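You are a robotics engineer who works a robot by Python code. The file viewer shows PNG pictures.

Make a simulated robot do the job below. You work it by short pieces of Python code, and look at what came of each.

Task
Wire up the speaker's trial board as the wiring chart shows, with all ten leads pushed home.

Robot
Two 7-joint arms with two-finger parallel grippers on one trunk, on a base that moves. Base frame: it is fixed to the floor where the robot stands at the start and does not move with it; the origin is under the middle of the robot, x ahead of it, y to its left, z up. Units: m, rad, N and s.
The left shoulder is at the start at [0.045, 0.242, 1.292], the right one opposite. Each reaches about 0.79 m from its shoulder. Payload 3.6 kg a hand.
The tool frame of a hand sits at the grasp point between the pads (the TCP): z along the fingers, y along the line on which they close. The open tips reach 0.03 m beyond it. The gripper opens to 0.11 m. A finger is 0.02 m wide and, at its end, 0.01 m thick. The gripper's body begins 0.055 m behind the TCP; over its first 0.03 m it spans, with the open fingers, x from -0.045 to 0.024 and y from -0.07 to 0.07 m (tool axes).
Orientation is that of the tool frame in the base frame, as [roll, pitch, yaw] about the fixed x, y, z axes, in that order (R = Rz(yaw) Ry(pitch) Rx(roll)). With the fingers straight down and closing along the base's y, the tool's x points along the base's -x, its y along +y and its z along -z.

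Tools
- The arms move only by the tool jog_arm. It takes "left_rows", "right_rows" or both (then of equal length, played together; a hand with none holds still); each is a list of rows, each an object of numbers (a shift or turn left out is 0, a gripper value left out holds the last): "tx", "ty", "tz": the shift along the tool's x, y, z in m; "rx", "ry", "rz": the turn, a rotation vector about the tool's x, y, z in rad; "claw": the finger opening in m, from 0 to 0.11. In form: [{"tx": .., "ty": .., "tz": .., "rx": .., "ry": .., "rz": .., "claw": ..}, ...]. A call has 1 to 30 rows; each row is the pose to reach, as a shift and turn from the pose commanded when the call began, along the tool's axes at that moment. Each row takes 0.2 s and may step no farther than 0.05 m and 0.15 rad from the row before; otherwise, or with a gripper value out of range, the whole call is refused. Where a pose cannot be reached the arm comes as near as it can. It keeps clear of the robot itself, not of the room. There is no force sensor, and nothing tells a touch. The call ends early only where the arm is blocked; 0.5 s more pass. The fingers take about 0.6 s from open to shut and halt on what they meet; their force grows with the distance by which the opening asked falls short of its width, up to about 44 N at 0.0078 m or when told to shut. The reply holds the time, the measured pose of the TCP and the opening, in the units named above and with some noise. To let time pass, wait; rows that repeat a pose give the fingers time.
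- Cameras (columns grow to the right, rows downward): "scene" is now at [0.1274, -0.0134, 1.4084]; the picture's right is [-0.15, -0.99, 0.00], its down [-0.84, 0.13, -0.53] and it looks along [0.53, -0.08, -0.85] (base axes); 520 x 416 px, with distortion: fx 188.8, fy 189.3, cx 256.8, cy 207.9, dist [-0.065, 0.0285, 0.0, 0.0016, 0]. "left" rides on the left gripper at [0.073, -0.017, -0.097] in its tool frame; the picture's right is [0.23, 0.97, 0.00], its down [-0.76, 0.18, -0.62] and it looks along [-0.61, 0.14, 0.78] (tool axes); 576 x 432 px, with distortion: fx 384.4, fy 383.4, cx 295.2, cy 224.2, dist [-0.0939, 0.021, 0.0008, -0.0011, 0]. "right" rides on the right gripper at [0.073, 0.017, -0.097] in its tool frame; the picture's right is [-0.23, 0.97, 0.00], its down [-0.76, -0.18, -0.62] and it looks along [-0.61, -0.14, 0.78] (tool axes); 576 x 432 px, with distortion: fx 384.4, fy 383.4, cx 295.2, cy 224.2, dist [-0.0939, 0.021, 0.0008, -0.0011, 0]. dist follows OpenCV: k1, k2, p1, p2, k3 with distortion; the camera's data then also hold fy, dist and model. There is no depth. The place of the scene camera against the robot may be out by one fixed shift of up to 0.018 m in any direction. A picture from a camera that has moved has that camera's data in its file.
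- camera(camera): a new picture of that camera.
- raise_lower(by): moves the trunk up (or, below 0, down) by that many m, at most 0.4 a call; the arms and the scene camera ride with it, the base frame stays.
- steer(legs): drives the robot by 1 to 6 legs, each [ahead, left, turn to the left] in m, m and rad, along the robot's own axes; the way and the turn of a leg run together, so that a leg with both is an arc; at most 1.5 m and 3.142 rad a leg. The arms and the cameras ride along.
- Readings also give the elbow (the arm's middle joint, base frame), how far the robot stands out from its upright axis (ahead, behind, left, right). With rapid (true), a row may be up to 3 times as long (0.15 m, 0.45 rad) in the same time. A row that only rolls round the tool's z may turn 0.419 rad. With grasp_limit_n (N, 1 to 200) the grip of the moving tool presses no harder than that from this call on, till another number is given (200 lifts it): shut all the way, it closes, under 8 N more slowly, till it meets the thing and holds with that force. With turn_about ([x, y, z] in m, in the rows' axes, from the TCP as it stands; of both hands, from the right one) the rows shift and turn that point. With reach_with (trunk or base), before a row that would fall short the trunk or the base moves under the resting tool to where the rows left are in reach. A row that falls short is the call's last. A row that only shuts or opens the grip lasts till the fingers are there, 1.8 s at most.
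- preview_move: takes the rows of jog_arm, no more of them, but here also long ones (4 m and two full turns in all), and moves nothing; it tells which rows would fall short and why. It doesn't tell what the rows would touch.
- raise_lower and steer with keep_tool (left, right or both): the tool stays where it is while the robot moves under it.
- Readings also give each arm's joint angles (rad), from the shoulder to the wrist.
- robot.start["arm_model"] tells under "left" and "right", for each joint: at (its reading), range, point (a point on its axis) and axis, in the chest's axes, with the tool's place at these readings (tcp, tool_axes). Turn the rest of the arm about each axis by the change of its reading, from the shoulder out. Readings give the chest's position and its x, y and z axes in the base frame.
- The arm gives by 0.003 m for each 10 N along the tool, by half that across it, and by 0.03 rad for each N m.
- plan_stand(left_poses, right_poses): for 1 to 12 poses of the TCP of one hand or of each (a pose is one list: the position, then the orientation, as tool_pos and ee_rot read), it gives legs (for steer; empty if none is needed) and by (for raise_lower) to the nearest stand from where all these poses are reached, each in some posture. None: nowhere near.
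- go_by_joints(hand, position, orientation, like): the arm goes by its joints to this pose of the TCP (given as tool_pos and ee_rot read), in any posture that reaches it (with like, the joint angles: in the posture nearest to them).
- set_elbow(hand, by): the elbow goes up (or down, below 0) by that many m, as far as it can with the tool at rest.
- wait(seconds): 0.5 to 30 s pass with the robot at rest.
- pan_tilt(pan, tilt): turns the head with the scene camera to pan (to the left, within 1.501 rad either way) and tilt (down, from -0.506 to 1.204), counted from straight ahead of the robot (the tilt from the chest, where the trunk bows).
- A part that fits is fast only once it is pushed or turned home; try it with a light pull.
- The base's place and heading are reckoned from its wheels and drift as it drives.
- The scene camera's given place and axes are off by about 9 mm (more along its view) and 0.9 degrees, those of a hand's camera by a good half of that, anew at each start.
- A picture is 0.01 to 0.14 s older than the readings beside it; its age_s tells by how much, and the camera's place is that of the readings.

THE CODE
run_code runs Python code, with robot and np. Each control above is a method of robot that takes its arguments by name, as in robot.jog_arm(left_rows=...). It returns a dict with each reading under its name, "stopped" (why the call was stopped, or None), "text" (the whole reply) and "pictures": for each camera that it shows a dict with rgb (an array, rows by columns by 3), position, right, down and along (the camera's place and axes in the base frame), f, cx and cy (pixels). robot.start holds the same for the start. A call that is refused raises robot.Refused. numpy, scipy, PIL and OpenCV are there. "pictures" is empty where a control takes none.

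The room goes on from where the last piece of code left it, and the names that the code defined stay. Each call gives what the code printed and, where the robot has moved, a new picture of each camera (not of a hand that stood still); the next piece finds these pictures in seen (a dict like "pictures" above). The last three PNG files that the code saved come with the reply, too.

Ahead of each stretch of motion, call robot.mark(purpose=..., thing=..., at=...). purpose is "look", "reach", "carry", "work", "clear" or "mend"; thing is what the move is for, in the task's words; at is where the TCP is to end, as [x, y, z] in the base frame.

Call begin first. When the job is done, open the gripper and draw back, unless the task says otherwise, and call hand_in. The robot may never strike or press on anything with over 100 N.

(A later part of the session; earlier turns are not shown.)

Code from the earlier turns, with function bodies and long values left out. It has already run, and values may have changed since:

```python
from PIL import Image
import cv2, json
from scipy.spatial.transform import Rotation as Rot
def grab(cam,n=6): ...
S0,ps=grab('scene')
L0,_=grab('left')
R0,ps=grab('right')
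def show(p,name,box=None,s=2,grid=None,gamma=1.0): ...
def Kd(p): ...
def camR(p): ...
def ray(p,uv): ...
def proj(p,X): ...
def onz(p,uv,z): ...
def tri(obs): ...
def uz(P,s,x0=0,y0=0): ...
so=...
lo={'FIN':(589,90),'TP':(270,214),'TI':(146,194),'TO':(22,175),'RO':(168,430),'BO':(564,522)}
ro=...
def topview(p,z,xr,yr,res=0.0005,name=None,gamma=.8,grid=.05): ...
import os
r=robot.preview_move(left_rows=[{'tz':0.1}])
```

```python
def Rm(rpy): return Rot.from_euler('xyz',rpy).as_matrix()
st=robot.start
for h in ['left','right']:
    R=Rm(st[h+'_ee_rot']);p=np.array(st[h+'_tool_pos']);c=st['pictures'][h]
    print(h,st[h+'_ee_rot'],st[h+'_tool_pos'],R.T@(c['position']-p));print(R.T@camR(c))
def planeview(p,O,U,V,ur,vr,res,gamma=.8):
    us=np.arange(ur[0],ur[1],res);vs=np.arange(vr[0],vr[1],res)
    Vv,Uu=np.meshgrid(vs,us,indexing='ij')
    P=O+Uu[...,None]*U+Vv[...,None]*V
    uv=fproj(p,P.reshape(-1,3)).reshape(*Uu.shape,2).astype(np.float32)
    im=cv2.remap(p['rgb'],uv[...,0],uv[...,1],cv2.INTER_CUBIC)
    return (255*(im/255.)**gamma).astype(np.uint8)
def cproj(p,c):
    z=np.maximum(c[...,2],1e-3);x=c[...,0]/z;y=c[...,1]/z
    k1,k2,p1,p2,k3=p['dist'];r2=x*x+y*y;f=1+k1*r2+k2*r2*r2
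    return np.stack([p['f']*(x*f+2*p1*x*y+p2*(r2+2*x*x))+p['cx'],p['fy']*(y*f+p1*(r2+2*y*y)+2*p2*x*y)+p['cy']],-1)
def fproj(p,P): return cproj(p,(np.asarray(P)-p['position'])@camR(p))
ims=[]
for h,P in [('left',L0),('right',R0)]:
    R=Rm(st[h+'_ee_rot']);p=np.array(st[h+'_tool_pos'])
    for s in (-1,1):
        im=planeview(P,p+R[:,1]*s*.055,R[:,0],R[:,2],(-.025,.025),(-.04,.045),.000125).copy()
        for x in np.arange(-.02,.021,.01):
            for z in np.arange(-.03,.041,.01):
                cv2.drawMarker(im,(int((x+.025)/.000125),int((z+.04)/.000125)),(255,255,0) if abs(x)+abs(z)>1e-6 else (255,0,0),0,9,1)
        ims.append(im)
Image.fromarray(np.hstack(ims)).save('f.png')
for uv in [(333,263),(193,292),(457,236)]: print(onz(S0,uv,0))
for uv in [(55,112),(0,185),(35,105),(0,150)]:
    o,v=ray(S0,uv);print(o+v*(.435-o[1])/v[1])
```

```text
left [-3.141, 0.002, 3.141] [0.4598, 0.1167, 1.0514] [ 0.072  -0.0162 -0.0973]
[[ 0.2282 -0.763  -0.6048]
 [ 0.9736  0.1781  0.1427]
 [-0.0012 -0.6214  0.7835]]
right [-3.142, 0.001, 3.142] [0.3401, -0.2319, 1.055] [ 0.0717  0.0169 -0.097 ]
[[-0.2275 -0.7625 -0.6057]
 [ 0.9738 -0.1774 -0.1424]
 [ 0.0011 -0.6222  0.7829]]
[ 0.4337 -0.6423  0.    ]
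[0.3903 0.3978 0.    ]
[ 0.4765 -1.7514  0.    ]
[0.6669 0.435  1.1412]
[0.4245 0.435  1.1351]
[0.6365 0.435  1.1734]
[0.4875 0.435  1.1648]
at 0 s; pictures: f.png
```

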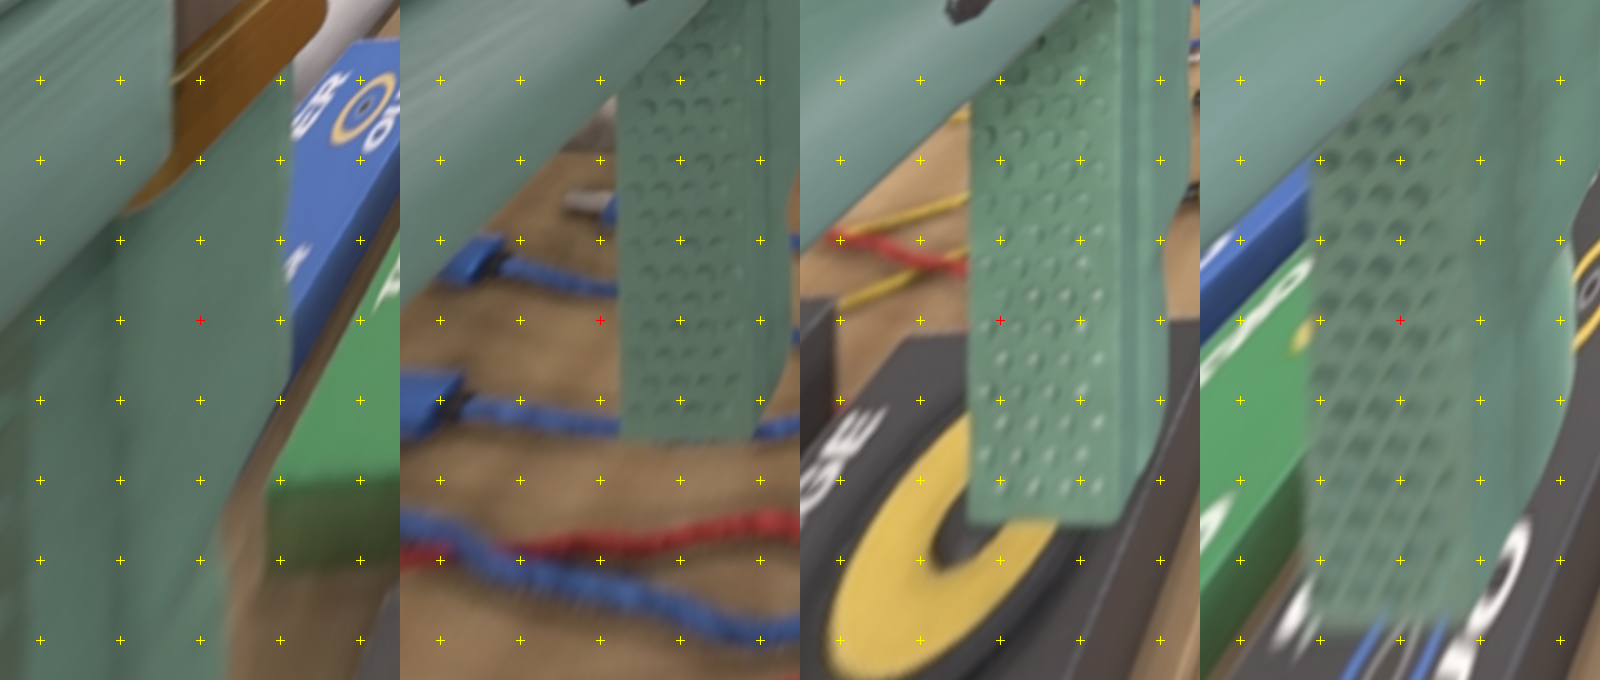

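```python
from scipy.optimize import least_squares
AM=robot.start['arm_model']
UP=np.array([0,0,1.])
def rodr(a,t):
    K=np.array([[0,-a[2],a[1]],[a[2],0,-a[0]],[-a[1],a[0],0]]);return np.eye(3)+np.sin(t)*K+(1-np.cos(t))*K@K
MOD={}
for h in AM:
    m=AM[h];ax=np.array(m['axis']);ax/=np.linalg.norm(ax,axis=1)[:,None]
    Rt=np.array(m['tool_axes']).T;u,s,vt=np.linalg.svd(Rt)
    MOD[h]=dict(at=np.array(m['at']),lim=np.array(m['range']),pt=np.array(m['point']),ax=ax,tcp=np.array(m['tcp']),R=u@vt)
def fk(h,q,ch):
    m=MOD[h];R=ch[1].copy();p=ch[0].copy();P=np.zeros((7,3));A=np.zeros((7,3))
    for i in range(7):
        P[i]=R@m['pt'][i]+p;A[i]=R@m['ax'][i]
        R=R@rodr(m['ax'][i],q[i]-m['at'][i]);p=P[i]-R@m['pt'][i]
    t=R@m['tcp']+p
    J=np.vstack([np.cross(A,t-P).T,A.T])
    return t,R@m['R'],P,J
def chest(r):
    u,s,vt=np.linalg.svd(np.array(r['chest axes']).T);return np.array(r['chest position']),u@vt
def logR(R):
    return Rot.from_matrix(R).as_rotvec()
CH=chest(st)
for h in AM:
    t,R,P,J=fk(h,np.array(st[h+'_joint angles']),CH);print(t,st[h+'_tool_pos'],P[3],st[h+'_elbow'],logR(R.T@Rm(st[h+'_ee_rot'])))
def ik(h,p,R,q0,ch,n=40,qref=None,kn=0.0):
    m=MOD[h];q=np.array(q0,float);lo=m['lim'][:,0]+.02;hi=m['lim'][:,1]-.02
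    W=np.array([1,1,1,.3,.3,.3])
    for i in range(n):
        t,Rc,P,J=fk(h,q,ch);e=np.r_[p-t,logR(R@Rc.T)]*W;J=J*W[:,None]
        if np.abs(e).max()<1e-4 and (qref is None or i>5): break
        fr=np.ones(7)
        for k in range(3):
            Jf=J*fr;Ji=Jf.T@np.linalg.inv(Jf@Jf.T+1e-4*np.eye(6));dq=Ji@e
            if qref is not None: dq+=fr*((np.eye(7)-Ji@Jf)@(kn*(qref-q)))
            bad=((q>=hi-1e-6)&(dq>0))|((q<=lo+1e-6)&(dq<0))
            if not (bad&(fr>0)).any(): break
            fr[bad]=0
        dq*=min(1,.4/max(np.abs(dq).max(),1e-9));q=np.clip(q+dq,lo,hi)
    t,Rc,P,J=fk(h,q,ch)
    return q,np.linalg.norm(p-t)+.3*np.linalg.norm(logR(R@Rc.T)),P
def hv(deg): a=np.radians(deg);return np.array([np.cos(a),np.sin(a),0])
def Rpick(psi,a=55):
    a=np.radians(a);d=hv(psi);z=np.sin(a)*d-np.cos(a)*UP;x=np.cos(a)*d+np.sin(a)*UP
    return np.array([x,np.cross(z,x),z]).T
def Rins(phi,t=35):
    t=np.radians(t);d=hv(phi);z=np.sin(t)*d-np.cos(t)*UP;x=-np.cos(t)*d-np.sin(t)*UP
    return np.array([x,np.cross(z,x),z]).T
GA=np.array([-.0066,0,.025]);GB=np.array([0,0,.022])
def allik(h,p,R,ch,n=25,seed=0):
    rg=np.random.default_rng(seed);m=MOD[h];out=[]
    for i in range(n):
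        q0=m['at'].copy();q0[:4]+=rg.normal(0,.5,4);q0[4:]=rg.uniform(-2.5,2.5,3)
        q,e,P=ik(h,p,R,np.clip(q0,m['lim'][:,0],m['lim'][:,1]),ch)
        if e<1e-3: out.append((q,P))
    return out
ch=(CH[0]+np.array([.08,-.2,-.1]),CH[1])
tests=[('left','B1',(.40,.19),-160),('left','R1',(.39,.30),180),('left','R2',(.71,.196),-25),('left','B2',(.695,.327),15),('left','B3',(.73,.37),35),('right','R3',(.43,-.655),180),('right','Y1',(.43,-.5),180),('right','R4',(.74,-.47),-20),('right','B4',(.7,-.6),0)]
for h,n,xy,psi in tests:
    R=Rpick(psi);p=np.r_[xy,.807]-R@GA
    o=allik(h,p,R,ch,14);print(n,len(o))
    for q,P in o[:5]: print('   ',q.round(2),P[3].round(2))
```

```text
[0.4602 0.1174 1.0528] [0.4598, 0.1167, 1.0514] [0.3292 0.3275 1.3927] [0.3281, 0.3288, 1.3939] [ 0.0011 -0.0009  0.0009]
[ 0.3405 -0.2325  1.0545] [0.3401, -0.2319, 1.055] [ 0.2236 -0.4969  1.2557] [0.2251, -0.4982, 1.2602] [-0.001  -0.0004 -0.0028]
B1 5
    [ 1.56  0.73 -2.54  1.06 -1.26  1.96  2.76] [0.37 0.24 1.15]
    [ 1.5   0.79 -2.37  1.06 -1.42  2.02  2.78] [0.35 0.25 1.14]
    [ 1.26 -0.1   1.87  1.06 -1.08 -2.39  0.24] [0.41 0.04 1.07]
    [ 1.56  0.73 -2.55  1.06 -1.26  1.95  2.76] [0.37 0.24 1.15]
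    [ 1.53  0.76 -2.46  1.06 -1.34  1.99  2.77] [0.36 0.24 1.14]
R1 7
    [0.9  0.11 1.09 0.87 0.42 2.84 0.87] [0.36 0.1  0.99]
    [ 1.45  0.79 -2.4   0.87 -1.79  2.16  2.29] [0.35 0.25 1.13]
    [ 1.27  0.09  1.94  0.87 -1.59 -2.05 -0.19] [0.41 0.1  1.07]
    [ 1.44  0.8  -2.36  0.87  2.84 -2.18  0.68] [0.35 0.25 1.13]
    [ 1.5   0.75 -2.55  0.87 -1.64  2.09  2.3 ] [0.36 0.24 1.13]
R2 12
    [ 0.88  0.9  -1.14  1.05  2.21 -0.42  2.25] [0.29 0.27 1.05]
    [ 1.55  0.77 -2.54  1.05 -1.83 -0.48  0.84] [0.36 0.25 1.15]
    [ 1.32  0.9  -1.99  1.05 -2.71 -0.29  1.28] [0.32 0.27 1.11]
    [ 1.55  0.77 -2.55  1.05 -1.83 -0.48  0.84] [0.36 0.25 1.15]
    [ 1.08  0.93 -1.52  1.05 -0.6   0.31 -1.38] [0.3  0.27 1.08]
B2 11
    [ 1.5   0.92 -2.36  1.15  2.84  0.41  2.28] [0.33 0.28 1.14]
    [ 0.62  0.9  -0.72  1.15 -2.84  0.52  0.64] [0.25 0.27 1.02]
    [ 0.62  0.9  -0.72  1.15 -2.84  0.52  0.64] [0.25 0.27 1.02]
    [ 0.62  0.9  -0.72  1.15 -2.84  0.52  0.64] [0.25 0.27 1.02]
    [ 0.46  0.67 -0.19  1.15 -2.84  0.67  0.1 ] [0.25 0.23 0.97]
B3 11
    [0.73 0.39 0.13 0.78 2.82 0.68 0.27] [0.32 0.16 0.98]
    [ 1.42  0.69 -2.36  0.78 -2.76  0.48  1.91] [0.37 0.23 1.12]
    [ 1.34  0.74 -2.11  0.78 -2.81  0.53  1.73] [0.36 0.23 1.1 ]
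    [ 1.3   0.76 -1.99  0.78 -2.83  0.55  1.65] [0.35 0.24 1.1 ]
    [ 1.28  0.76 -1.94  0.78 -2.84  0.55  1.62] [0.35 0.24 1.1 ]
R3 7
    [1.01 0.06 1.19 0.72 0.34 2.84 1.03] [ 0.38 -0.49  1.02]
    [ 1.36  0.67 -2.18  0.72 -2.01  2.37  2.21] [ 0.37 -0.62  1.1 ]
    [ 1.25  0.04  1.85  0.72 -1.34 -2.27  0.07] [ 0.41 -0.48  1.07]
    [ 1.23  0.71 -1.79  0.72  2.8  -2.6   1.06] [ 0.36 -0.62  1.08]
    [ 1.45  0.59 -2.55  0.72 -1.6   2.2   2.25] [ 0.38 -0.6   1.12]
Y1 4
    [ 1.2   0.62 -1.68  1.08 -2.28  2.52  2.63] [ 0.37 -0.6   1.07]
    [ 1.39 -0.35  2.07  1.08 -1.51 -2.12  0.12] [ 0.41 -0.36  1.1 ]
    [ 1.57  0.43 -2.55  1.08 -1.31  1.96  2.76] [ 0.41 -0.56  1.15]
    [ 1.52  0.49 -2.38  1.08 -1.48  2.04  2.78] [ 0.41 -0.57  1.14]
R4 7
    [ 0.95  0.51 -1.25  1.25  2.84  1.19  1.14] [ 0.35 -0.57  1.02]
    [ 0.7   0.36 -0.74  1.25  0.14 -1.17 -1.7 ] [ 0.32 -0.53  0.96]
    [ 1.55  0.37 -2.39  1.25  0.7  -1.02 -0.67] [ 0.42 -0.54  1.14]
    [ 1.15  0.54 -1.61  1.25  0.48 -1.17 -1.14] [ 0.37 -0.58  1.06]
    [ 1.27  0.52 -1.83  1.25  0.54 -1.14 -1.01] [ 0.39 -0.57  1.08]
B4 11
    [ 1.43  0.91 -2.15  1.36  2.84  0.47  1.96] [ 0.33 -0.67  1.13]
    [ 1.    0.97 -1.45  1.36  0.29 -0.46 -1.68] [ 0.29 -0.68  1.07]
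    [ 0.55  0.81 -0.68  1.36 -2.84  0.59  0.44] [ 0.25 -0.66  1.  ]
    [ 0.55  0.81 -0.68  1.36 -2.84  0.6   0.44] [ 0.25 -0.66  1.  ]
    [ 1.61  0.8  -2.5   1.36 -0.22 -0.52 -0.52] [ 0.35 -0.65  1.16]
at 0 s; pictures: none, as the robot has not moved
```

```python
robot.mark(purpose='reach',thing='leads and trial board',at=[0.53,-0.08,1.05])
r=robot.steer(legs=[[0.07,-0.2,0]])
print(r['text'])
LAST=r
S1,_=grab('scene');L1,_=grab('left');R1,_=grab('right')
topview(S1,.807,(.28,.9),(-.8,.45),.0008,name='s.png');
```

```text
t: 2.0
left_tool_pos: [0.5289, -0.0819, 1.0515]
left_ee_rot: [3.14, -0.001, -3.137]
left_grip_width: 0.1099
left_joint angles: [2.042, 0.347, -2.285, 1.717, 2.243, -1.159, 1.44]
left_elbow: [0.3954, 0.1297, 1.3899]
right_tool_pos: [0.4096, -0.4314, 1.0531]
right_ee_rot: [3.14, -0.003, -3.139]
right_grip_width: 0.1099
right_joint angles: [1.429, 1.042, -1.513, 2.3, -2.334, 1.88, -2.485]
right_elbow: [0.2941, -0.6951, 1.2516]
trunk travel left (down, up): [-0.407, 0.357]
robot x, y, heading: [0.0712, -0.202, -0.0]
stands out: [0.515, 0.312, 0.399, 0.56]
chest position: [0.095, -0.2008, 1.2931]
chest axes: [[0.9975, 0.0031, -0.0699], [-0.003, 1.0, 0.0011], [0.0699, -0.0009, 0.9976]]
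head pan, tilt: [-0.155, 1.007]
at 2 s; pictures: scene, right, left, s.png
```

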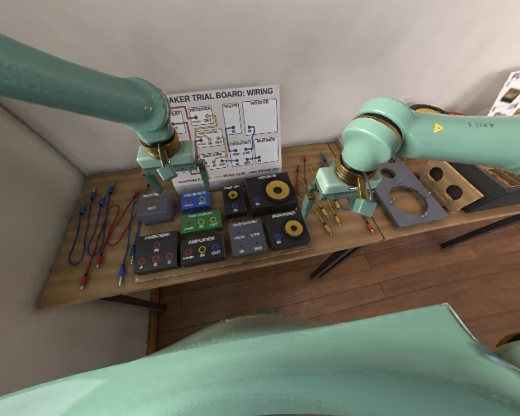

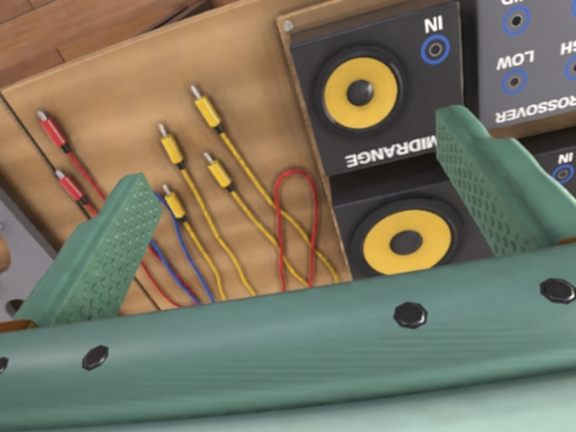

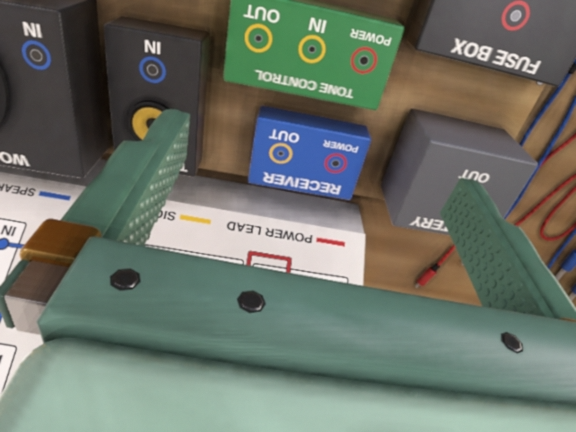

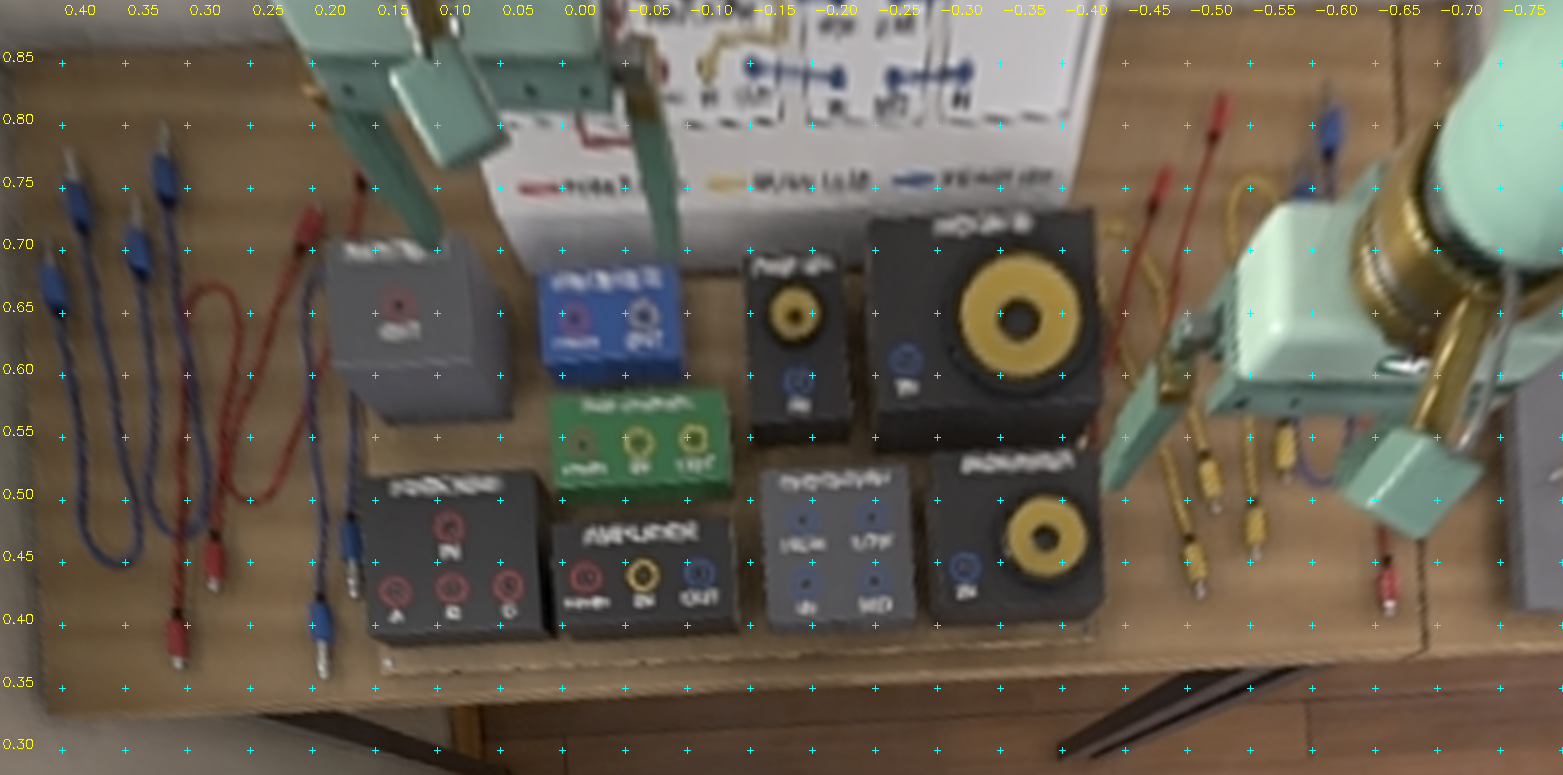

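```python
for i in range(5):
    r=robot.camera(camera='right');p=r['pictures']['right'];print(p['position'],p['along'],p['right'],p['age_s'])
print(repr(p['position']),p['position'].tolist())
topview(R1,.807,(.33,.85),(-.75,-.15),name='r.png')
show(R1,'r2.png',(20,70,260,240),6,20,.8)
show(L1,'l.png',(0,0,576,340),2.5,50,.8);
```

```text
[ 0.3383 -0.4147  1.1513] [ 0.6046 -0.1392 -0.7843] [0.2247 0.9744 0.0004] 0.029
[ 0.3383 -0.4147  1.1513] [ 0.6046 -0.1392 -0.7843] [0.2247 0.9744 0.0004] 0.029
[ 0.3383 -0.4147  1.1513] [ 0.6046 -0.1392 -0.7843] [0.2247 0.9744 0.0004] 0.029
[ 0.3383 -0.4147  1.1513] [ 0.6046 -0.1392 -0.7843] [0.2247 0.9744 0.0004] 0.029
[ 0.3383 -0.4147  1.1513] [ 0.6046 -0.1392 -0.7843] [0.2247 0.9744 0.0004] 0.029
array([ 0.3383, -0.4147,  1.1513]) [0.3383, -0.4147, 1.1513]
at 2 s; pictures: r.png, r2.png, l.png
```

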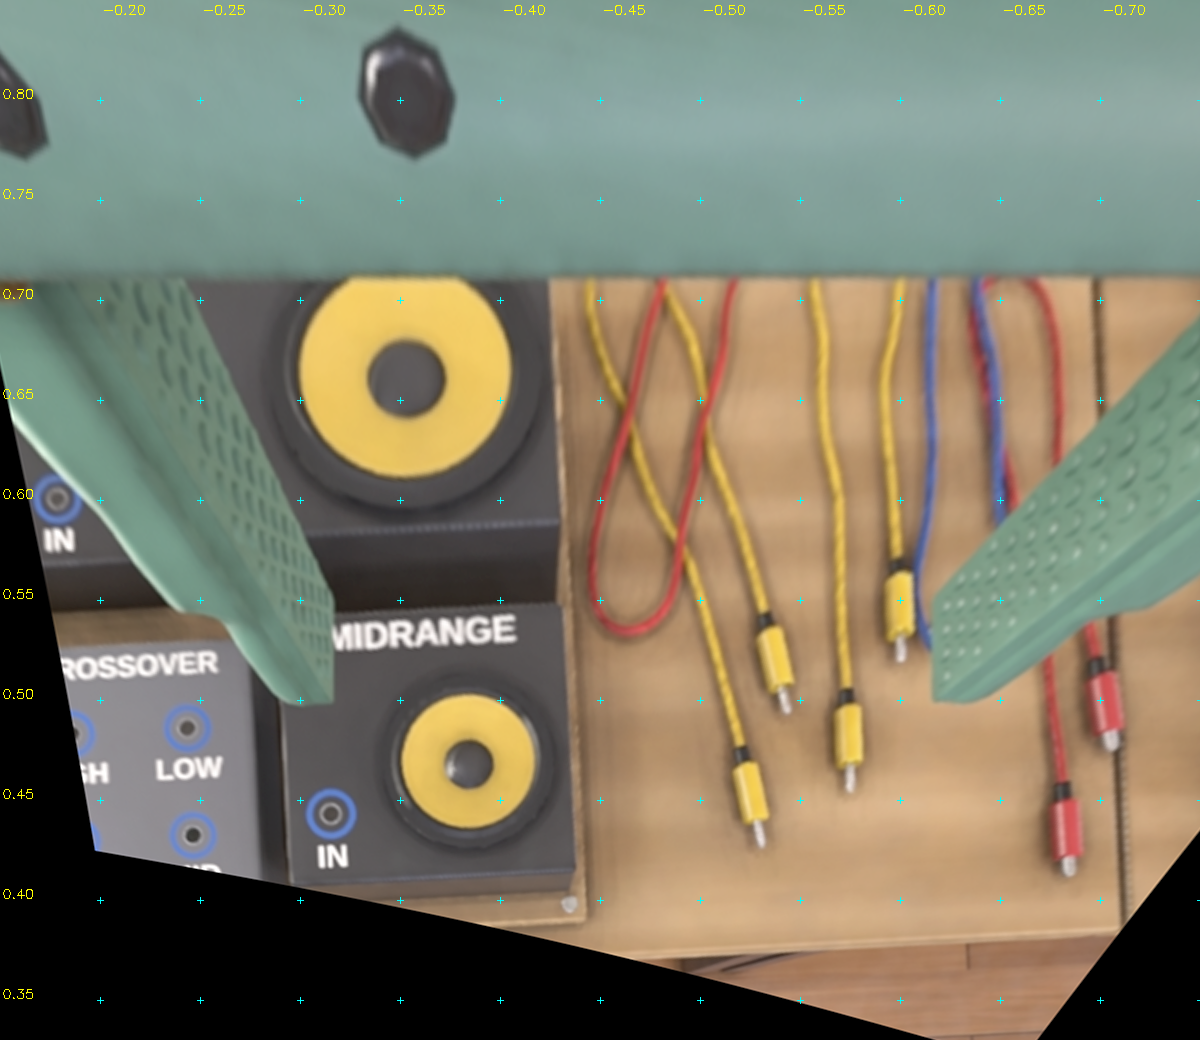

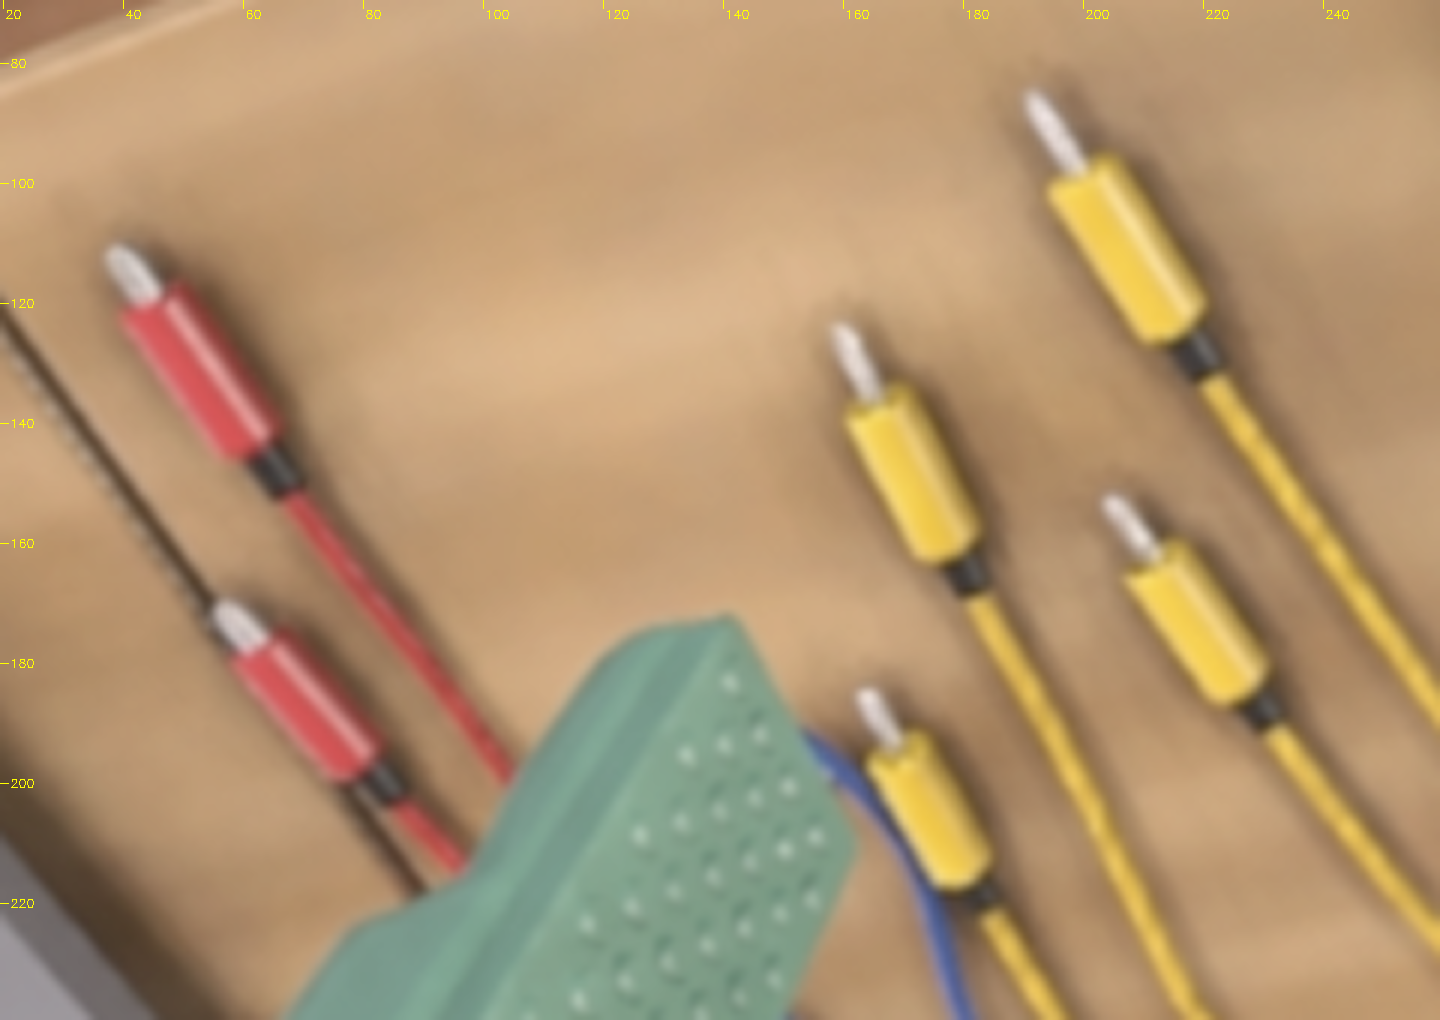

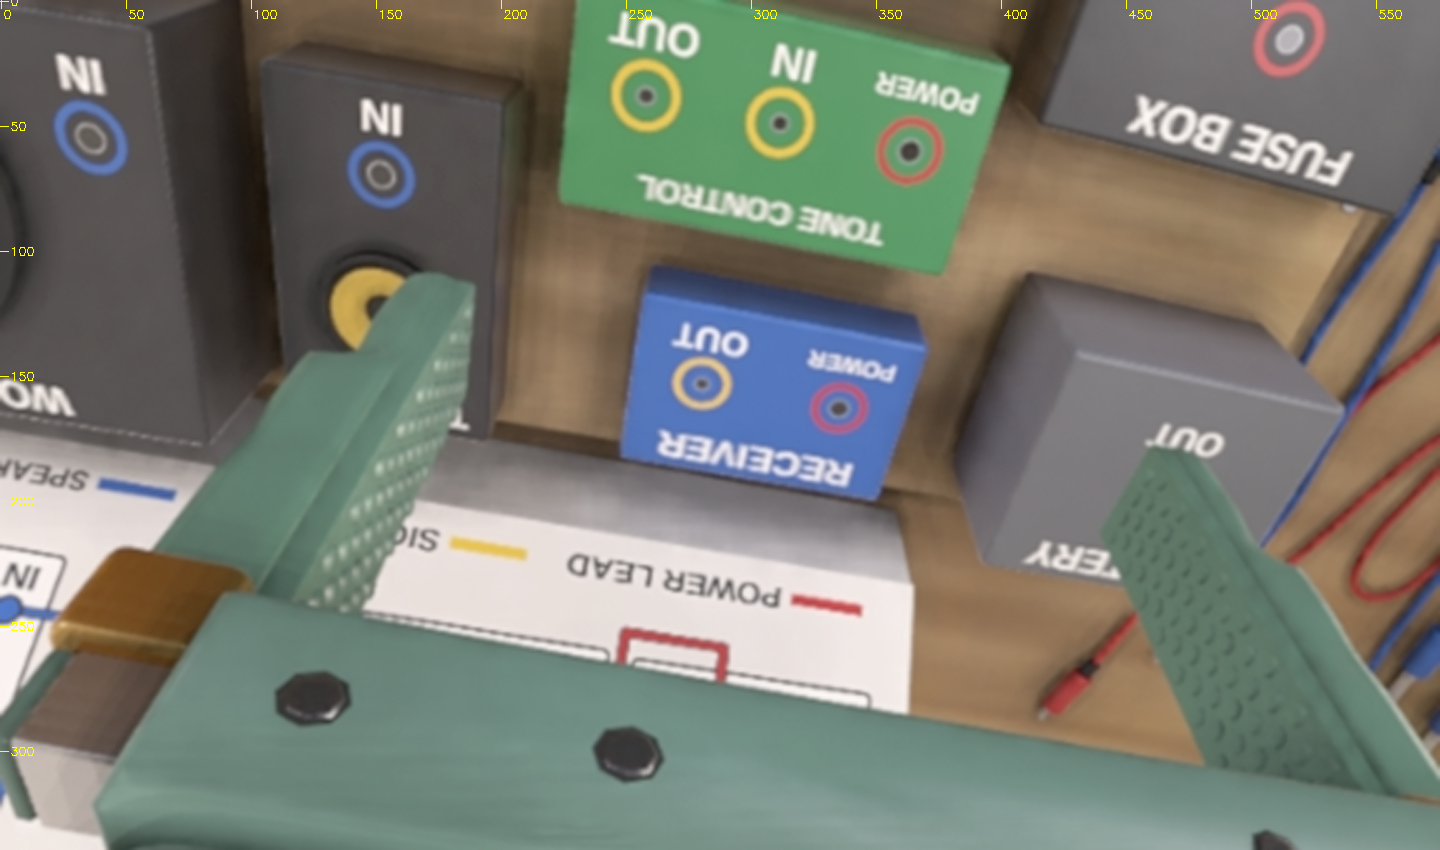

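```python
from scipy.special import erf
a=robot.camera(camera='right')['pictures']['right']['rgb'].astype(float);b=robot.camera(camera='right')['pictures']['right']['rgb'].astype(float);print('noise',np.std(a-b))
# nominal mounts
def T(R,p): M=np.eye(4);M[:3,:3]=R;M[:3,3]=p;return M
def ortho(M): u,s,vt=np.linalg.svd(M);return u@vt
MN={'left':T(ortho(np.array([[.2276,-.762,-.6064],[.9738,.178,.1418],[0,-.6228,.7824]])),[.0725,-.017,-.097]),
    'right':T(ortho(np.array([[-.2276,-.762,-.6064],[.9738,-.178,-.1418],[0,-.6228,.7824]])),[.0725,.017,-.097])}
CAL={'left':np.zeros(6),'right':np.zeros(6),'scene':np.zeros(6),'base0':np.zeros(3)}
CAL['left'][1]=.007;CAL['right'][1]=-.003
def tag(p,cam,epoch=1): p=dict(p);p['cam']=cam;p['epoch']=epoch;p['T0']=T(camR(p),p['position']);return p
def toolT(p): return p['T0']@np.linalg.inv(MN[p['cam']])
def mount(h,cal=None):
    c=(cal or CAL)[h];M=MN[h].copy();M[:3,3]+=c[:3];M[:3,:3]=Rot.from_rotvec(c[3:]).as_matrix()@M[:3,:3];return M
def trueT(p,cal=None):
    cal=cal or CAL
    if p['cam']=='scene':
        c=cal['scene'];M=p['T0']@T(Rot.from_rotvec(c[3:]).as_matrix(),c[:3])
    else: M=toolT(p)@mount(p['cam'],cal)
    if p['epoch']==0:
        b=cal['base0'];M=T(rodr(UP,b[2]),[b[0],b[1],0])@M
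    return M
def fix(p,M=None):
    M=trueT(p) if M is None else M
    q=dict(p);q['position']=M[:3,3];q['right'],q['down'],q['along']=M[:3,0],M[:3,1],M[:3,2];return q
S0=tag(S0,'scene',0);L0=tag(L0,'left',0);R0=tag(R0,'right',0);S1=tag(S1,'scene');L1=tag(L1,'left');R1=tag(R1,'right')
_NG={}
def normgrid(p):
    k=(p['f'],p['rgb'].shape)
    if k not in _NG:
        H,W=p['rgb'].shape[:2];u,v=np.meshgrid(np.arange(W),np.arange(H));K,d=Kd(p)
        n=cv2.undistortPointsIter(np.stack([u,v],-1).reshape(-1,1,2).astype(float),K,d,None,None,(3,50,1e-9)).reshape(H,W,2)
        _NG[k]=np.dstack([n,np.ones((H,W))])
    return _NG[k]
def ringfit(q,C,uv0=None,search=0,rin=.00825,rout=.0115,free_r=True,mask=None):
    "q: corrected picture; returns pixel of ring centre, scale, quality"
    if uv0 is not None: C=onz(q,uv0,C[2])
    a=np.linspace(0,6.28,16);rr=.016+search
    b=fproj(q,C+rr*np.c_[np.cos(a),np.sin(a),0*a]);H,W=q['rgb'].shape[:2]
    x0,y0=np.maximum(b.min(0).astype(int)-1,0);x1,y1=np.minimum(b.max(0).astype(int)+2,[W,H])
    if x1-x0<6 or y1-y0<6: return None
    v=normgrid(q)[y0:y1,x0:x1]@camR(q).T
    P=q['position'][:2]+v[...,:2]*((C[2]-q['position'][2])/v[...,2])[...,None]
    gy,gx=np.gradient(P,axis=(0,1));I=q['rgb'][y0:y1,x0:x1].astype(float)
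    ok=np.ones(I.shape[:2],bool) if mask is None else mask[y0:y1,x0:x1]
    def model(c,s,sel,bl=1.3):
        D=P[sel]-c;r=np.linalg.norm(D,axis=1)+1e-9;n=D/r[:,None]
        sg=np.hypot((n*gx[sel]).sum(1),(n*gy[sel]).sum(1))*bl*1.414
        return .5*(erf((r-rin*s)/sg)-erf((r-rout*s)/sg))
    def selc(c):
        r=np.linalg.norm(P-c,axis=2);return (r>.0064)&(r<.0138)&ok
    def lin(m,Y,w=None):
        A=np.c_[np.ones_like(m),m];w=np.ones_like(m) if w is None else w
        co=np.linalg.lstsq(A*w[:,None],Y*w[:,None],rcond=None)[0];return co,Y-A@co
    c=C[:2].copy()
    if search:
        best=-1
        for dx in np.arange(-search,search+1e-6,.0015):
            for dy in np.arange(-search,search+1e-6,.0015):
                cc=C[:2]+[dx,dy];sel=selc(cc)
                if sel.sum()<40: continue
                Y=I[sel];Y=Y-Y.mean(1,keepdims=True)*.8;co,res=lin(model(cc,1,sel),Y);sc=np.linalg.norm(co[1])*(1-res.var(0).sum()/Y.var(0).sum())
                if sc>best: best=sc;c=cc
    s=1.
    for it in range(3):
        sel=selc(c)
        if sel.sum()<30: return None
        Y=I[sel];w=np.ones(sel.sum())
        for k in range(4):
            co,res=lin(model(c,s,sel),Y,w);e=np.linalg.norm(res,axis=1);w=1/np.sqrt(1+(e/(2*np.median(e)+1))**4)
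        def f(x): return (lin(model(x[:2]*1e-3,x[2] if free_r else 1,sel),Y,w)[1]*w[:,None]).ravel()
        o=least_squares(f,[c[0]*1e3,c[1]*1e3,s],diff_step=1e-4,x_scale=[1,1,.1]);c=o.x[:2]*1e-3;s=o.x[2]
    co,res=lin(model(c,s,sel),Y,w);e=np.linalg.norm(res,axis=1);amp=np.linalg.norm(co[1])
    D=P[sel]-c;an=((np.arctan2(D[:,1],D[:,0])+np.pi)/(2*np.pi)*12).astype(int)%12
    cov=np.mean([(an==k).sum()>0 and np.sqrt(np.mean(e[an==k]**2))<.25*amp for k in range(12)])
    return dict(uv=fproj(q,np.r_[c,C[2]]),s=s,amp=amp,cov=cov,rms=np.sqrt(np.mean(e**2))/amp,C=np.r_[c,C[2]],col=co[1])
MODU={'FIN':'F','FA':'F','FB':'F','FC':'F','AP':'A','AI':'A','AO':'A','TP':'T','TI':'T','TO':'T','RP':'R','RO':'R','BO':'B','TW':'W','WO':'O','CH':'C','CI':'C','CM':'C','CL':'C','MI':'M'}
l1={'WO':(90,138),'TW':(381,174),'TO':(646,96),'TI':(780,123),'TP':(910,151),'RO':(702,384),'RP':(839,408),'FIN':(1290,39)}
r1={'MI':(436,49),'CM':(516,20),'CL':(514,81),'TWx':(563,173)}
OBS=[]
def addobs(p,d,conv,z=.845):
    q=fix(p)
    for k,uv in d.items():
        k=k.replace('TWx','WO')
        f=ringfit(q,np.array([0,0,{'BO':.885,'WO':.865}.get(k,z)]),uv0=conv(uv))
        print(p['cam'],k,np.round(conv(uv),1),f and (f['uv'].round(2),round(f['s'],3),round(f['amp']),round(f['cov'],2),round(f['rms'],2)))
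        if f and f['cov']>.7: OBS.append(dict(p=p,k=k,uv=f['uv'],w=1.))
addobs(L0,lo,lambda u:uz(u,2.5));addobs(R0,ro,lambda u:uz(u,2.5));addobs(L1,l1,lambda u:uz(u,2.5));addobs(R1,r1,lambda u:u)
```

```text
noise 3.308744550885021
left FIN [235.1  35.5] (array([235.2 ,  35.75]), np.float64(0.9), 125, np.float64(0.92), np.float64(0.15))
left TP [107.5  85.1] (array([107.67,  85.33]), np.float64(0.89), 122, np.float64(1.0), np.float64(0.05))
left TI [57.9 77.1] (array([57.96, 77.35]), np.float64(0.883), 183, np.float64(1.0), np.float64(0.1))
left TO [ 8.3 69.5] (array([ 8.58, 69.62]), np.float64(0.888), 192, np.float64(0.92), np.float64(0.11))
left RO [ 66.7 171.5] (array([ 67.  , 171.47]), np.float64(0.873), 231, np.float64(1.0), np.float64(0.08))
left BO [225.1 208.3] (array([225.14, 208.48]), np.float64(0.877), 90, np.float64(0.92), np.float64(0.14))
right MI [210.3 178.7] (array([210.46, 178.82]), np.float64(0.969), 144, np.float64(1.0), np.float64(0.05))
right CM [280.3 151.1] (array([280.49, 151.23]), np.float64(0.924), 73, np.float64(0.92), np.float64(0.11))
right CI [337.5 136.3] (array([337.46, 136.64]), np.float64(0.922), 74, np.float64(0.92), np.float64(0.12))
right CL [295.1 193.9] (array([295.24, 194.16]), np.float64(0.921), 74, np.float64(0.92), np.float64(0.1))
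right CH [347.9 181.5] (array([348.26, 181.6 ]), np.float64(0.922), 76, np.float64(0.92), np.float64(0.13))
right AO [430.7 127.9] (array([431.44, 127.68]), np.float64(0.973), 111, np.float64(0.58), np.float64(0.28))
right AI [481.5 115.5] (array([481.14, 115.84]), np.float64(0.958), 261, np.float64(0.67), np.float64(0.22))
right AP [531.5 103.9] (array([531.64, 104.04]), np.float64(0.956), 151, np.float64(1.0), np.float64(0.04))
right TO [435.1 215.5] (array([435.3 , 215.65]), np.float64(0.923), 230, np.float64(1.0), np.float64(0.06))
right TW [364.3 260.3] (array([364.74, 260.38]), np.float64(0.932), 155, np.float64(1.0), np.float64(0.09))
right WO [294.7 287.5] (array([294.9 , 288.65]), np.float64(1.011), 95, np.float64(0.67), np.float64(0.25))
left WO [35.5 54.7] (array([35.92, 54.86]), np.float64(0.915), 134, np.float64(0.92), np.float64(0.12))
left TW [151.9  69.1] (array([152.08,  69.5 ]), np.float64(0.902), 132, np.float64(0.83), np.float64(0.15))
left TO [257.9  37.9] (array([257.97,  37.93]), np.float64(0.891), 186, np.float64(1.0), np.float64(0.08))
left TI [311.5  48.7] (array([311.55,  48.82]), np.float64(0.894), 187, np.float64(1.0), np.float64(0.11))
left TP [363.5  59.9] (array([363.5 ,  60.05]), np.float64(0.897), 131, np.float64(1.0), np.float64(0.05))
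left RO [280.3 153.1] (array([280.34, 153.03]), np.float64(0.885), 237, np.float64(1.0), np.float64(0.08))
left RP [335.1 162.7] (array([335.23, 162.91]), np.float64(0.887), 155, np.float64(1.0), np.float64(0.03))
left FIN [515.5  15.1] (array([515.27,  15.26]), np.float64(0.908), 126, np.float64(1.0), np.float64(0.05))
right MI [436  49] (array([434.93,  49.21]), np.float64(0.967), 153, np.float64(1.0), np.float64(0.06))
right CM [516  20] (array([515.88,  20.36]), np.float64(0.92), 79, np.float64(0.92), np.float64(0.14))
right CL [514  81] (array([513.85,  81.43]), np.float64(0.921), 81, np.float64(0.83), np.float64(0.14))
right WO [563 173] (array([562.19, 173.95]), np.float64(0.877), 157, np.float64(0.42), np.float64(0.5))
at 2 s; pictures: none, as the robot has not moved
```

```python
ims=[]
for P,box in [(L1,(160,100,210,180)),(L1,(435,165,485,245)),(R1,(120,160,170,240)),(R1,(425,95,475,175))]:
    ims.append(show(P,'t.png',box,8,10,.8))
ims2=[]
for P,box in [(L0,(160,100,210,180)),(L0,(435,165,485,245)),(R0,(120,160,170,240)),(R0,(425,95,475,175))]:
    ims2.append(show(P,'t.png',box,8,10,.8))
Image.fromarray(np.vstack([np.hstack(ims),np.hstack(ims2)])).save('t.png')
```

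```text
at 2 s; pictures: t.png
```

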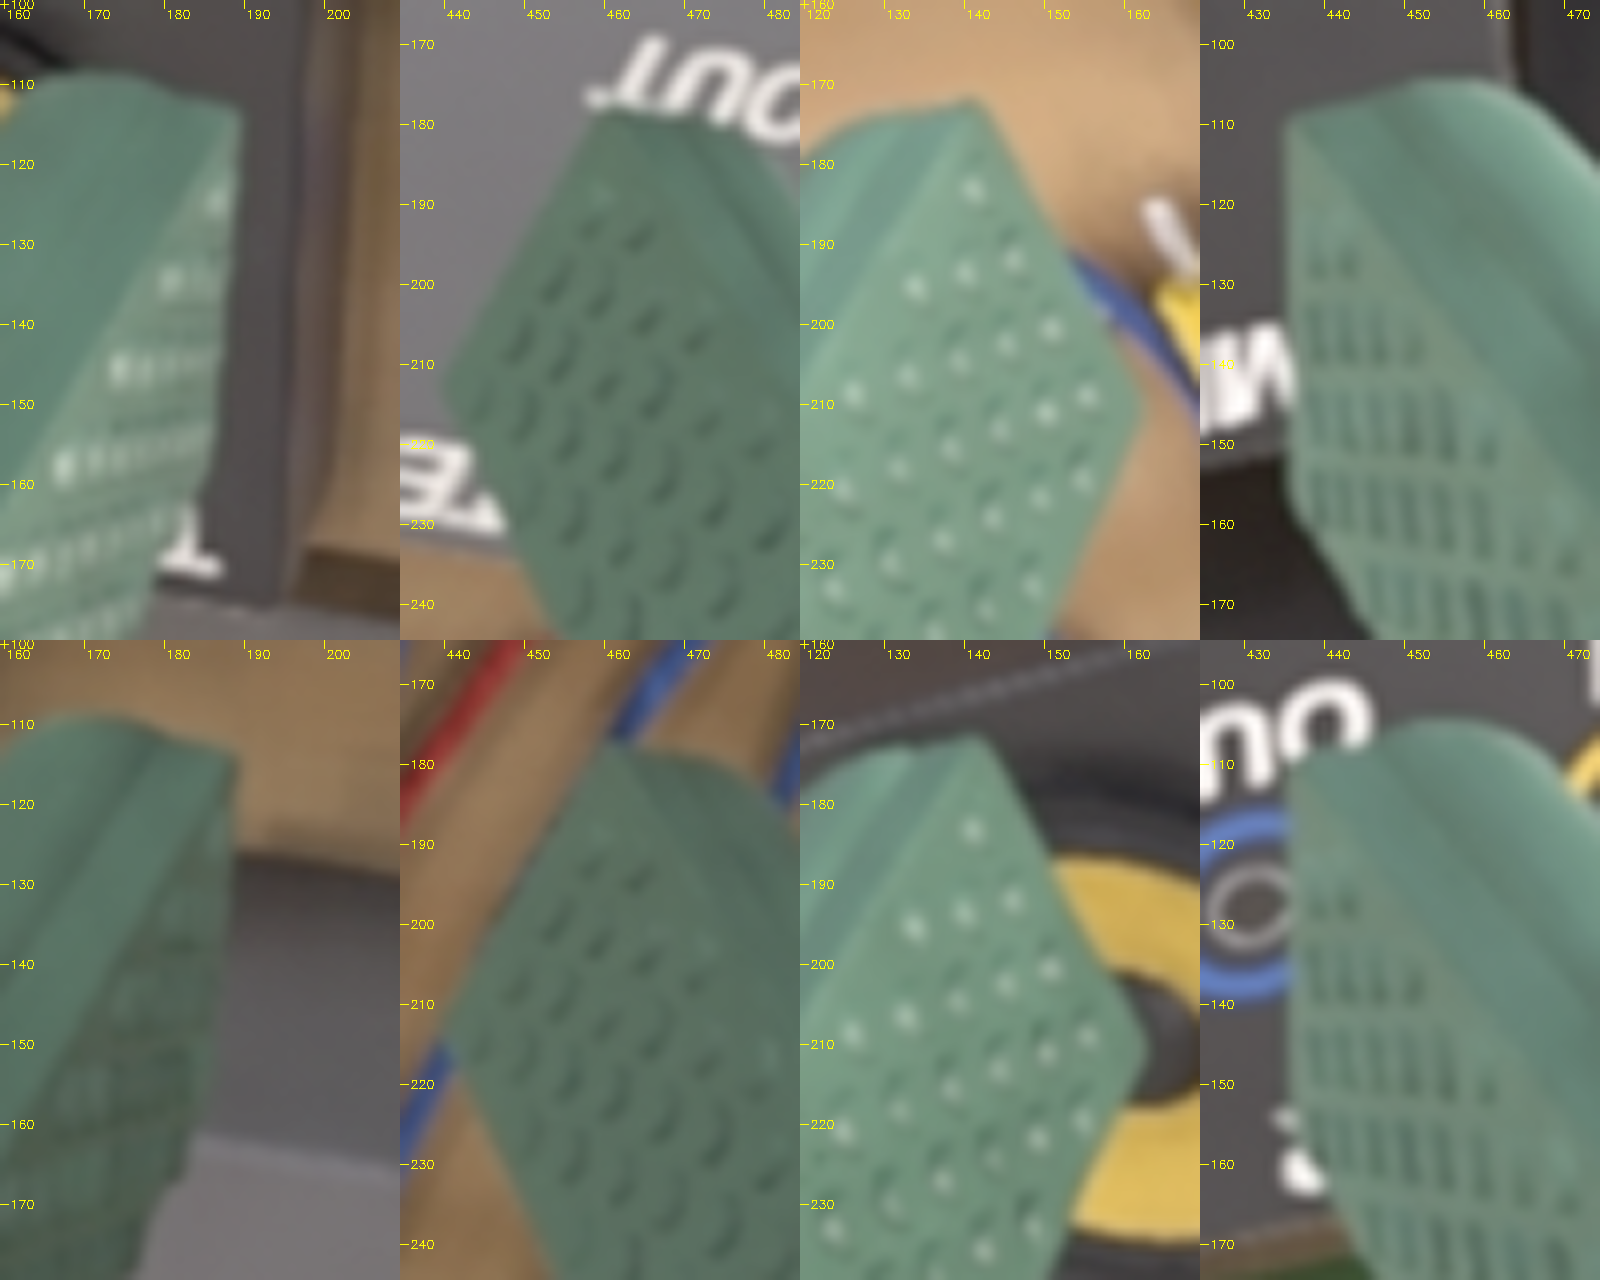

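```python
FOBS=[('left',(.01,-.055),(189.8,113.2)),('left',(-.01,-.055),(186,158.3)),('left',(.01,.055),(459.5,177.4)),('left',(-.01,.055),(439,212.6)),
      ('right',(.01,-.055),(142.2,171.5)),('right',(-.01,-.055),(163.2,210.5)),('right',(.01,.055),(435.2,109.1)),('right',(-.01,.055),(435.3,157.2))]
SK={'FA':(.42,.115),'FB':(.42,.07),'FC':(.42,.025),'FIN':(.46,.07),'BO':(.59,.085),'AP':(.43,-.035),'AI':(.43,-.08),'AO':(.43,-.125),'TP':(.525,-.03),'TI':(.525,-.075),'TO':(.525,-.12),'RP':(.615,-.03),'RO':(.615,-.075),'CI':(.425,-.2),'CM':(.425,-.255),'CH':(.475,-.2),'CL':(.475,-.255),'TW':(.575,-.195),'WO':(.585,-.28),'MI':(.43,-.32)}
SK={k:np.r_[v,.845] for k,v in SK.items()}
KS=list(SK);MS=sorted(set(MODU.values()))
for k,uv in so.items():
    if k not in('BO',): OBS.append(dict(p=S0,k=k,uv=np.array(uz(uv,4.5,110,130)),w=.3))
s1={'FA':(395,592),'FB':(452,589),'FC':(508,585),'FIN':(449,527),'BO':(398,305),'AP':(586,578),'AI':(643,576),'AO':(699,573),'TP':(582,443),'TI':(638,442),'TO':(694,439),'RP':(575,318),'RO':(643,315),'TW':(798,381),'WO':(906,360),'CH':(803,520),'CL':(872,516),'CI':(806,584),'CM':(874,580),'MI':(965,568)}
for k,(c,rw) in s1.items(): OBS.append(dict(p=S1,k=k,uv=fproj(S1,np.array([.9-(rw-.5)*.0008,.45-(c-.5)*.0008,.807])),w=.3))
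FG=np.array([.03,.01,0.])  # tip z, half width, pad offset
RING=[.0105]
def ba(verbose=True):
    global SK
    x0=np.r_[CAL['left'],CAL['right'],CAL['scene'],CAL['base0'],FG,RING[0],np.ravel([SK[k][:2] for k in KS]),[np.mean([SK[k][2] for k in KS if MODU[k]==m]) for m in MS]]
    pics={}
    for o in OBS: pics.setdefault(id(o['p']),(o['p'],[]))[1].append(o)
    G=[(p,np.array([KS.index(o['k']) for o in os]),np.array([o['uv'] for o in os]),np.array([o['w'] for o in os]),np.array([o.get('ang',np.nan) for o in os])) for p,os in pics.values()]
    mi=np.array([MS.index(MODU[k]) for k in KS])
    def un(x): return dict(left=x[:6],right=x[6:12],scene=x[12:18],base0=x[18:21]),x[21:24],x[24],np.c_[x[25:65].reshape(20,2),x[65:][mi]]
    def f(x,split=False):
        cal,fg,rg,S=un(x);out=[];o2=[]
        for p,ix,uv,w,ang in G:
            M=trueT(p,cal);c=(S[ix]-M[:3,3])@M[:3,:3];out.append(((cproj(p,c)-uv)*w[:,None]/.25).ravel())
            ok=~np.isnan(ang)
            if ok.any(): o2.append((rg/np.linalg.norm(c[ok],axis=1)/ang[ok]-1)/.012)
        fo=[]
        for h,(fx,fy),uv in FOBS:
            M=mount(h,cal);X=np.array([np.sign(fx)*fg[1],fy+np.sign(fy)*fg[2],fg[0]]);fo.append((cproj(L1,(X-M[:3,3])@M[:3,:3])-uv)/.7)
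        pr=np.r_[x[:3]/.005,x[3:6]/.006,x[6:9]/.005,x[9:12]/.006,x[12:15]/.012,x[15:18]/.012,x[18:20]/.01,x[20]/.01,(fg-[.03,.01,0])/[.001,.0005,.001]]
        if split: return out,fo,pr
        return np.concatenate(out+o2+fo+[pr])
    o=least_squares(f,x0,x_scale=1e-3,loss='soft_l1',f_scale=2,max_nfev=30)
    cal,fg,rg,S=un(o.x);CAL.update({k:v.copy() for k,v in cal.items()});FG[:]=fg;RING[0]=rg
    for i,k in enumerate(KS): SK[k]=S[i]
    sd=np.sqrt(np.diag(np.linalg.pinv(o.jac.T@o.jac)))
    if verbose:
        out,fo,pr=f(o.x,True)
        print('px rms',[ (g[0]['cam'][0],round(float(np.sqrt(np.mean((r*.25/np.repeat(g[3],2))**2))),2)) for g,r in zip(G,out)][-14:])
        print('finger',np.round(np.array(fo).ravel()*.7,1))
        for k,sl in [('left',slice(0,6)),('right',slice(6,12)),('scene',slice(12,18)),('base0',slice(18,21))]: print(k,(CAL[k]*1e3).round(1),(sd[sl]*1e3).round(1))
        print('FG',FG*1e3,'ring',rg*1e3,'z',dict(zip(MS,(o.x[65:]*1e3).round(1).tolist())),'sd',(sd[65:]*1e3).round(1))
ba()
for k in KS: print(k,SK[k])
```

```text
code12:36: RuntimeWarning: invalid value encountered in sqrt
  sd=np.sqrt(np.diag(np.linalg.pinv(o.jac.T@o.jac)))
px rms [('l', 0.18), ('r', 0.15), ('l', 0.19), ('r', 0.03), ('s', 0.74), ('s', 0.9)]
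finger [-0.   0.5 -0.2 -0.1 -0.4 -1.  -0.9 -0.3 -0.3  0.1 -0.3  0.5 -0.   0.2  0.8  0.2]
left [ -0.4 -12.8  -5.5   3.1  -4.2 -14.6] [1.3 0.8 2.2 3.3 5.2 2.5]
right [-5.6  1.1  1.8 -4.9 10.8 -3.4] [1.2 0.9 2.1 4.9 3.6 2.7]
scene [ 7.4 -2.4 -1.1  0.3  5.9  0.2] [5.3 5.4 3.  8.2 7.7 3.8]
base0 [-0.4  2.4 -1.5] [0.7 1.4 1.8]
FG [30.3789  9.504  -0.6431] ring 10.500000000000568 z {'A': 840.5, 'B': 862.8, 'C': 839.0, 'F': 840.9, 'M': 852.5, 'O': 851.0, 'R': 835.8, 'T': 837.6, 'W': 842.8} sd [ 5.8 16.3  3.4  3.3  3.1  9.6  3.5  3.4  3.4]
FA [0.4175 0.1093 0.8409]
FB [0.4188 0.0651 0.8409]
FC [0.4202 0.0214 0.8409]
FIN [0.4631 0.0599 0.8409]
BO [0.6122 0.0759 0.8628]
AP [ 0.4267 -0.04    0.8405]
AI [ 0.4281 -0.082   0.8405]
AO [ 0.4293 -0.1254  0.8405]
TP [ 0.5268 -0.0395  0.8376]
TI [ 0.5289 -0.0818  0.8376]
TO [ 0.5311 -0.1239  0.8376]
RP [ 0.6234 -0.0325  0.8358]
RO [ 0.6257 -0.085   0.8358]
CI [ 0.4225 -0.2079  0.839 ]
CM [ 0.425 -0.26   0.839]
CH [ 0.4705 -0.2055  0.839 ]
CL [ 0.4731 -0.2576  0.839 ]
TW [ 0.5729 -0.2022  0.8428]
WO [ 0.5775 -0.291   0.851 ]
MI [ 0.4308 -0.3263  0.8525]
at 2 s; pictures: none, as the robot has not moved
```

```python
s0,s1_,l0,l1_,r0,r1_=[fix(p) for p in (S0,S1,L0,L1,R0,R1)]
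print('chart TR',tri([(s0,(328.5,73)),(s1_,(281.5,84))]))
print('chart BL',tri([(s0,(227,174)),(l1_,uz((902,508),2.5))]),tri([(s0,(225.5,168)),(l1_,uz((913,585),2.5))]))
print('bat',tri([(l0,uz((722,450),2.5)),(l1_,uz((1343,408),2.5))]),tri([(l0,uz((427,598),2.5)),(l1_,uz((982,562),2.5))]))
print('woof',tri([(r0,uz((770,655),2.5)),(l1_,uz((148,27),2.5))]))
print('plugs',tri([(l0,(351.3,43.5)),(s1_,fproj(S1,np.array([.9-570*.0008,.45-352*.0008,.807])))]))
for nm,a,b in [('R2a',(uz((775,665),2.5)),(310,220)),('R1b',uz((1168,190),2.5),(214,562)),('B2a',uz((1033,678),2.5),(138,250))]:
    print(nm,tri([(l0,a),(s1_,fproj(S1,np.array([.9-b[1]*.0008,.45-b[0]*.0008,.807])))]))
print('Y',tri([(r0,uz((168,522),2.5)),(r1_,(207,110.5))]),tri([(r0,uz((118,588),2.5)),(r1_,(219,173))]))
A=topview(l0,.84,(.35,.72),(-.45,.2),.0005);B=topview(r0,.84,(.35,.72),(-.45,.2),.0005);C=topview(l1_,.84,(.35,.72),(-.45,.2),.0005)
Image.fromarray(np.vstack([A,B])).save('a.png');topview(s1_,.84,(.3,.85),(-.75,.45),.0008,name='b.png');
```

```text
chart TR (array([ 0.8761, -0.4158,  1.099 ]), [np.float64(0.0013102334606071757), np.float64(0.0013102334606070517)])
chart BL (array([0.6709, 0.0128, 0.8259]), [np.float64(0.0036336702128009243), np.float64(0.00363367021280083)]) (array([0.6852, 0.0175, 0.8521]), [np.float64(0.000899685893005381), np.float64(0.0008996858930052693)])
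bat (array([0.5584, 0.1246, 0.8753]), [np.float64(0.0004400506029800165), np.float64(0.00044005060298008024)]) (array([0.6515, 0.0292, 0.8755]), [np.float64(3.051409401614197e-05), np.float64(3.0514094016232e-05)])
woof (array([ 0.5355, -0.2598,  0.8692]), [np.float64(0.00042733714268666377), np.float64(0.0004273371426868932)])
plugs (array([0.45  , 0.1561, 0.8061]), [np.float64(0.004449163870357739), np.float64(0.004449163870357527)])
R2a (array([0.7254, 0.1906, 0.8035]), [np.float64(0.0023044509193253368), np.float64(0.0023044509193251403)])
R1b (array([0.4507, 0.2624, 0.812 ]), [np.float64(0.0010891414034882325), np.float64(0.0010891414034882969)])
B2a (array([0.6904, 0.3162, 0.8166]), [np.float64(0.002211153375053535), np.float64(0.002211153375053423)])
Y (array([ 0.4562, -0.5234,  0.7999]), [np.float64(3.4782533781543604e-05), np.float64(3.478253378169187e-05)]) (array([ 0.4692, -0.5125,  0.8637]), [np.float64(0.019353147481844232), np.float64(0.019353147481844402)])
at 2 s; pictures: a.png, b.png
```

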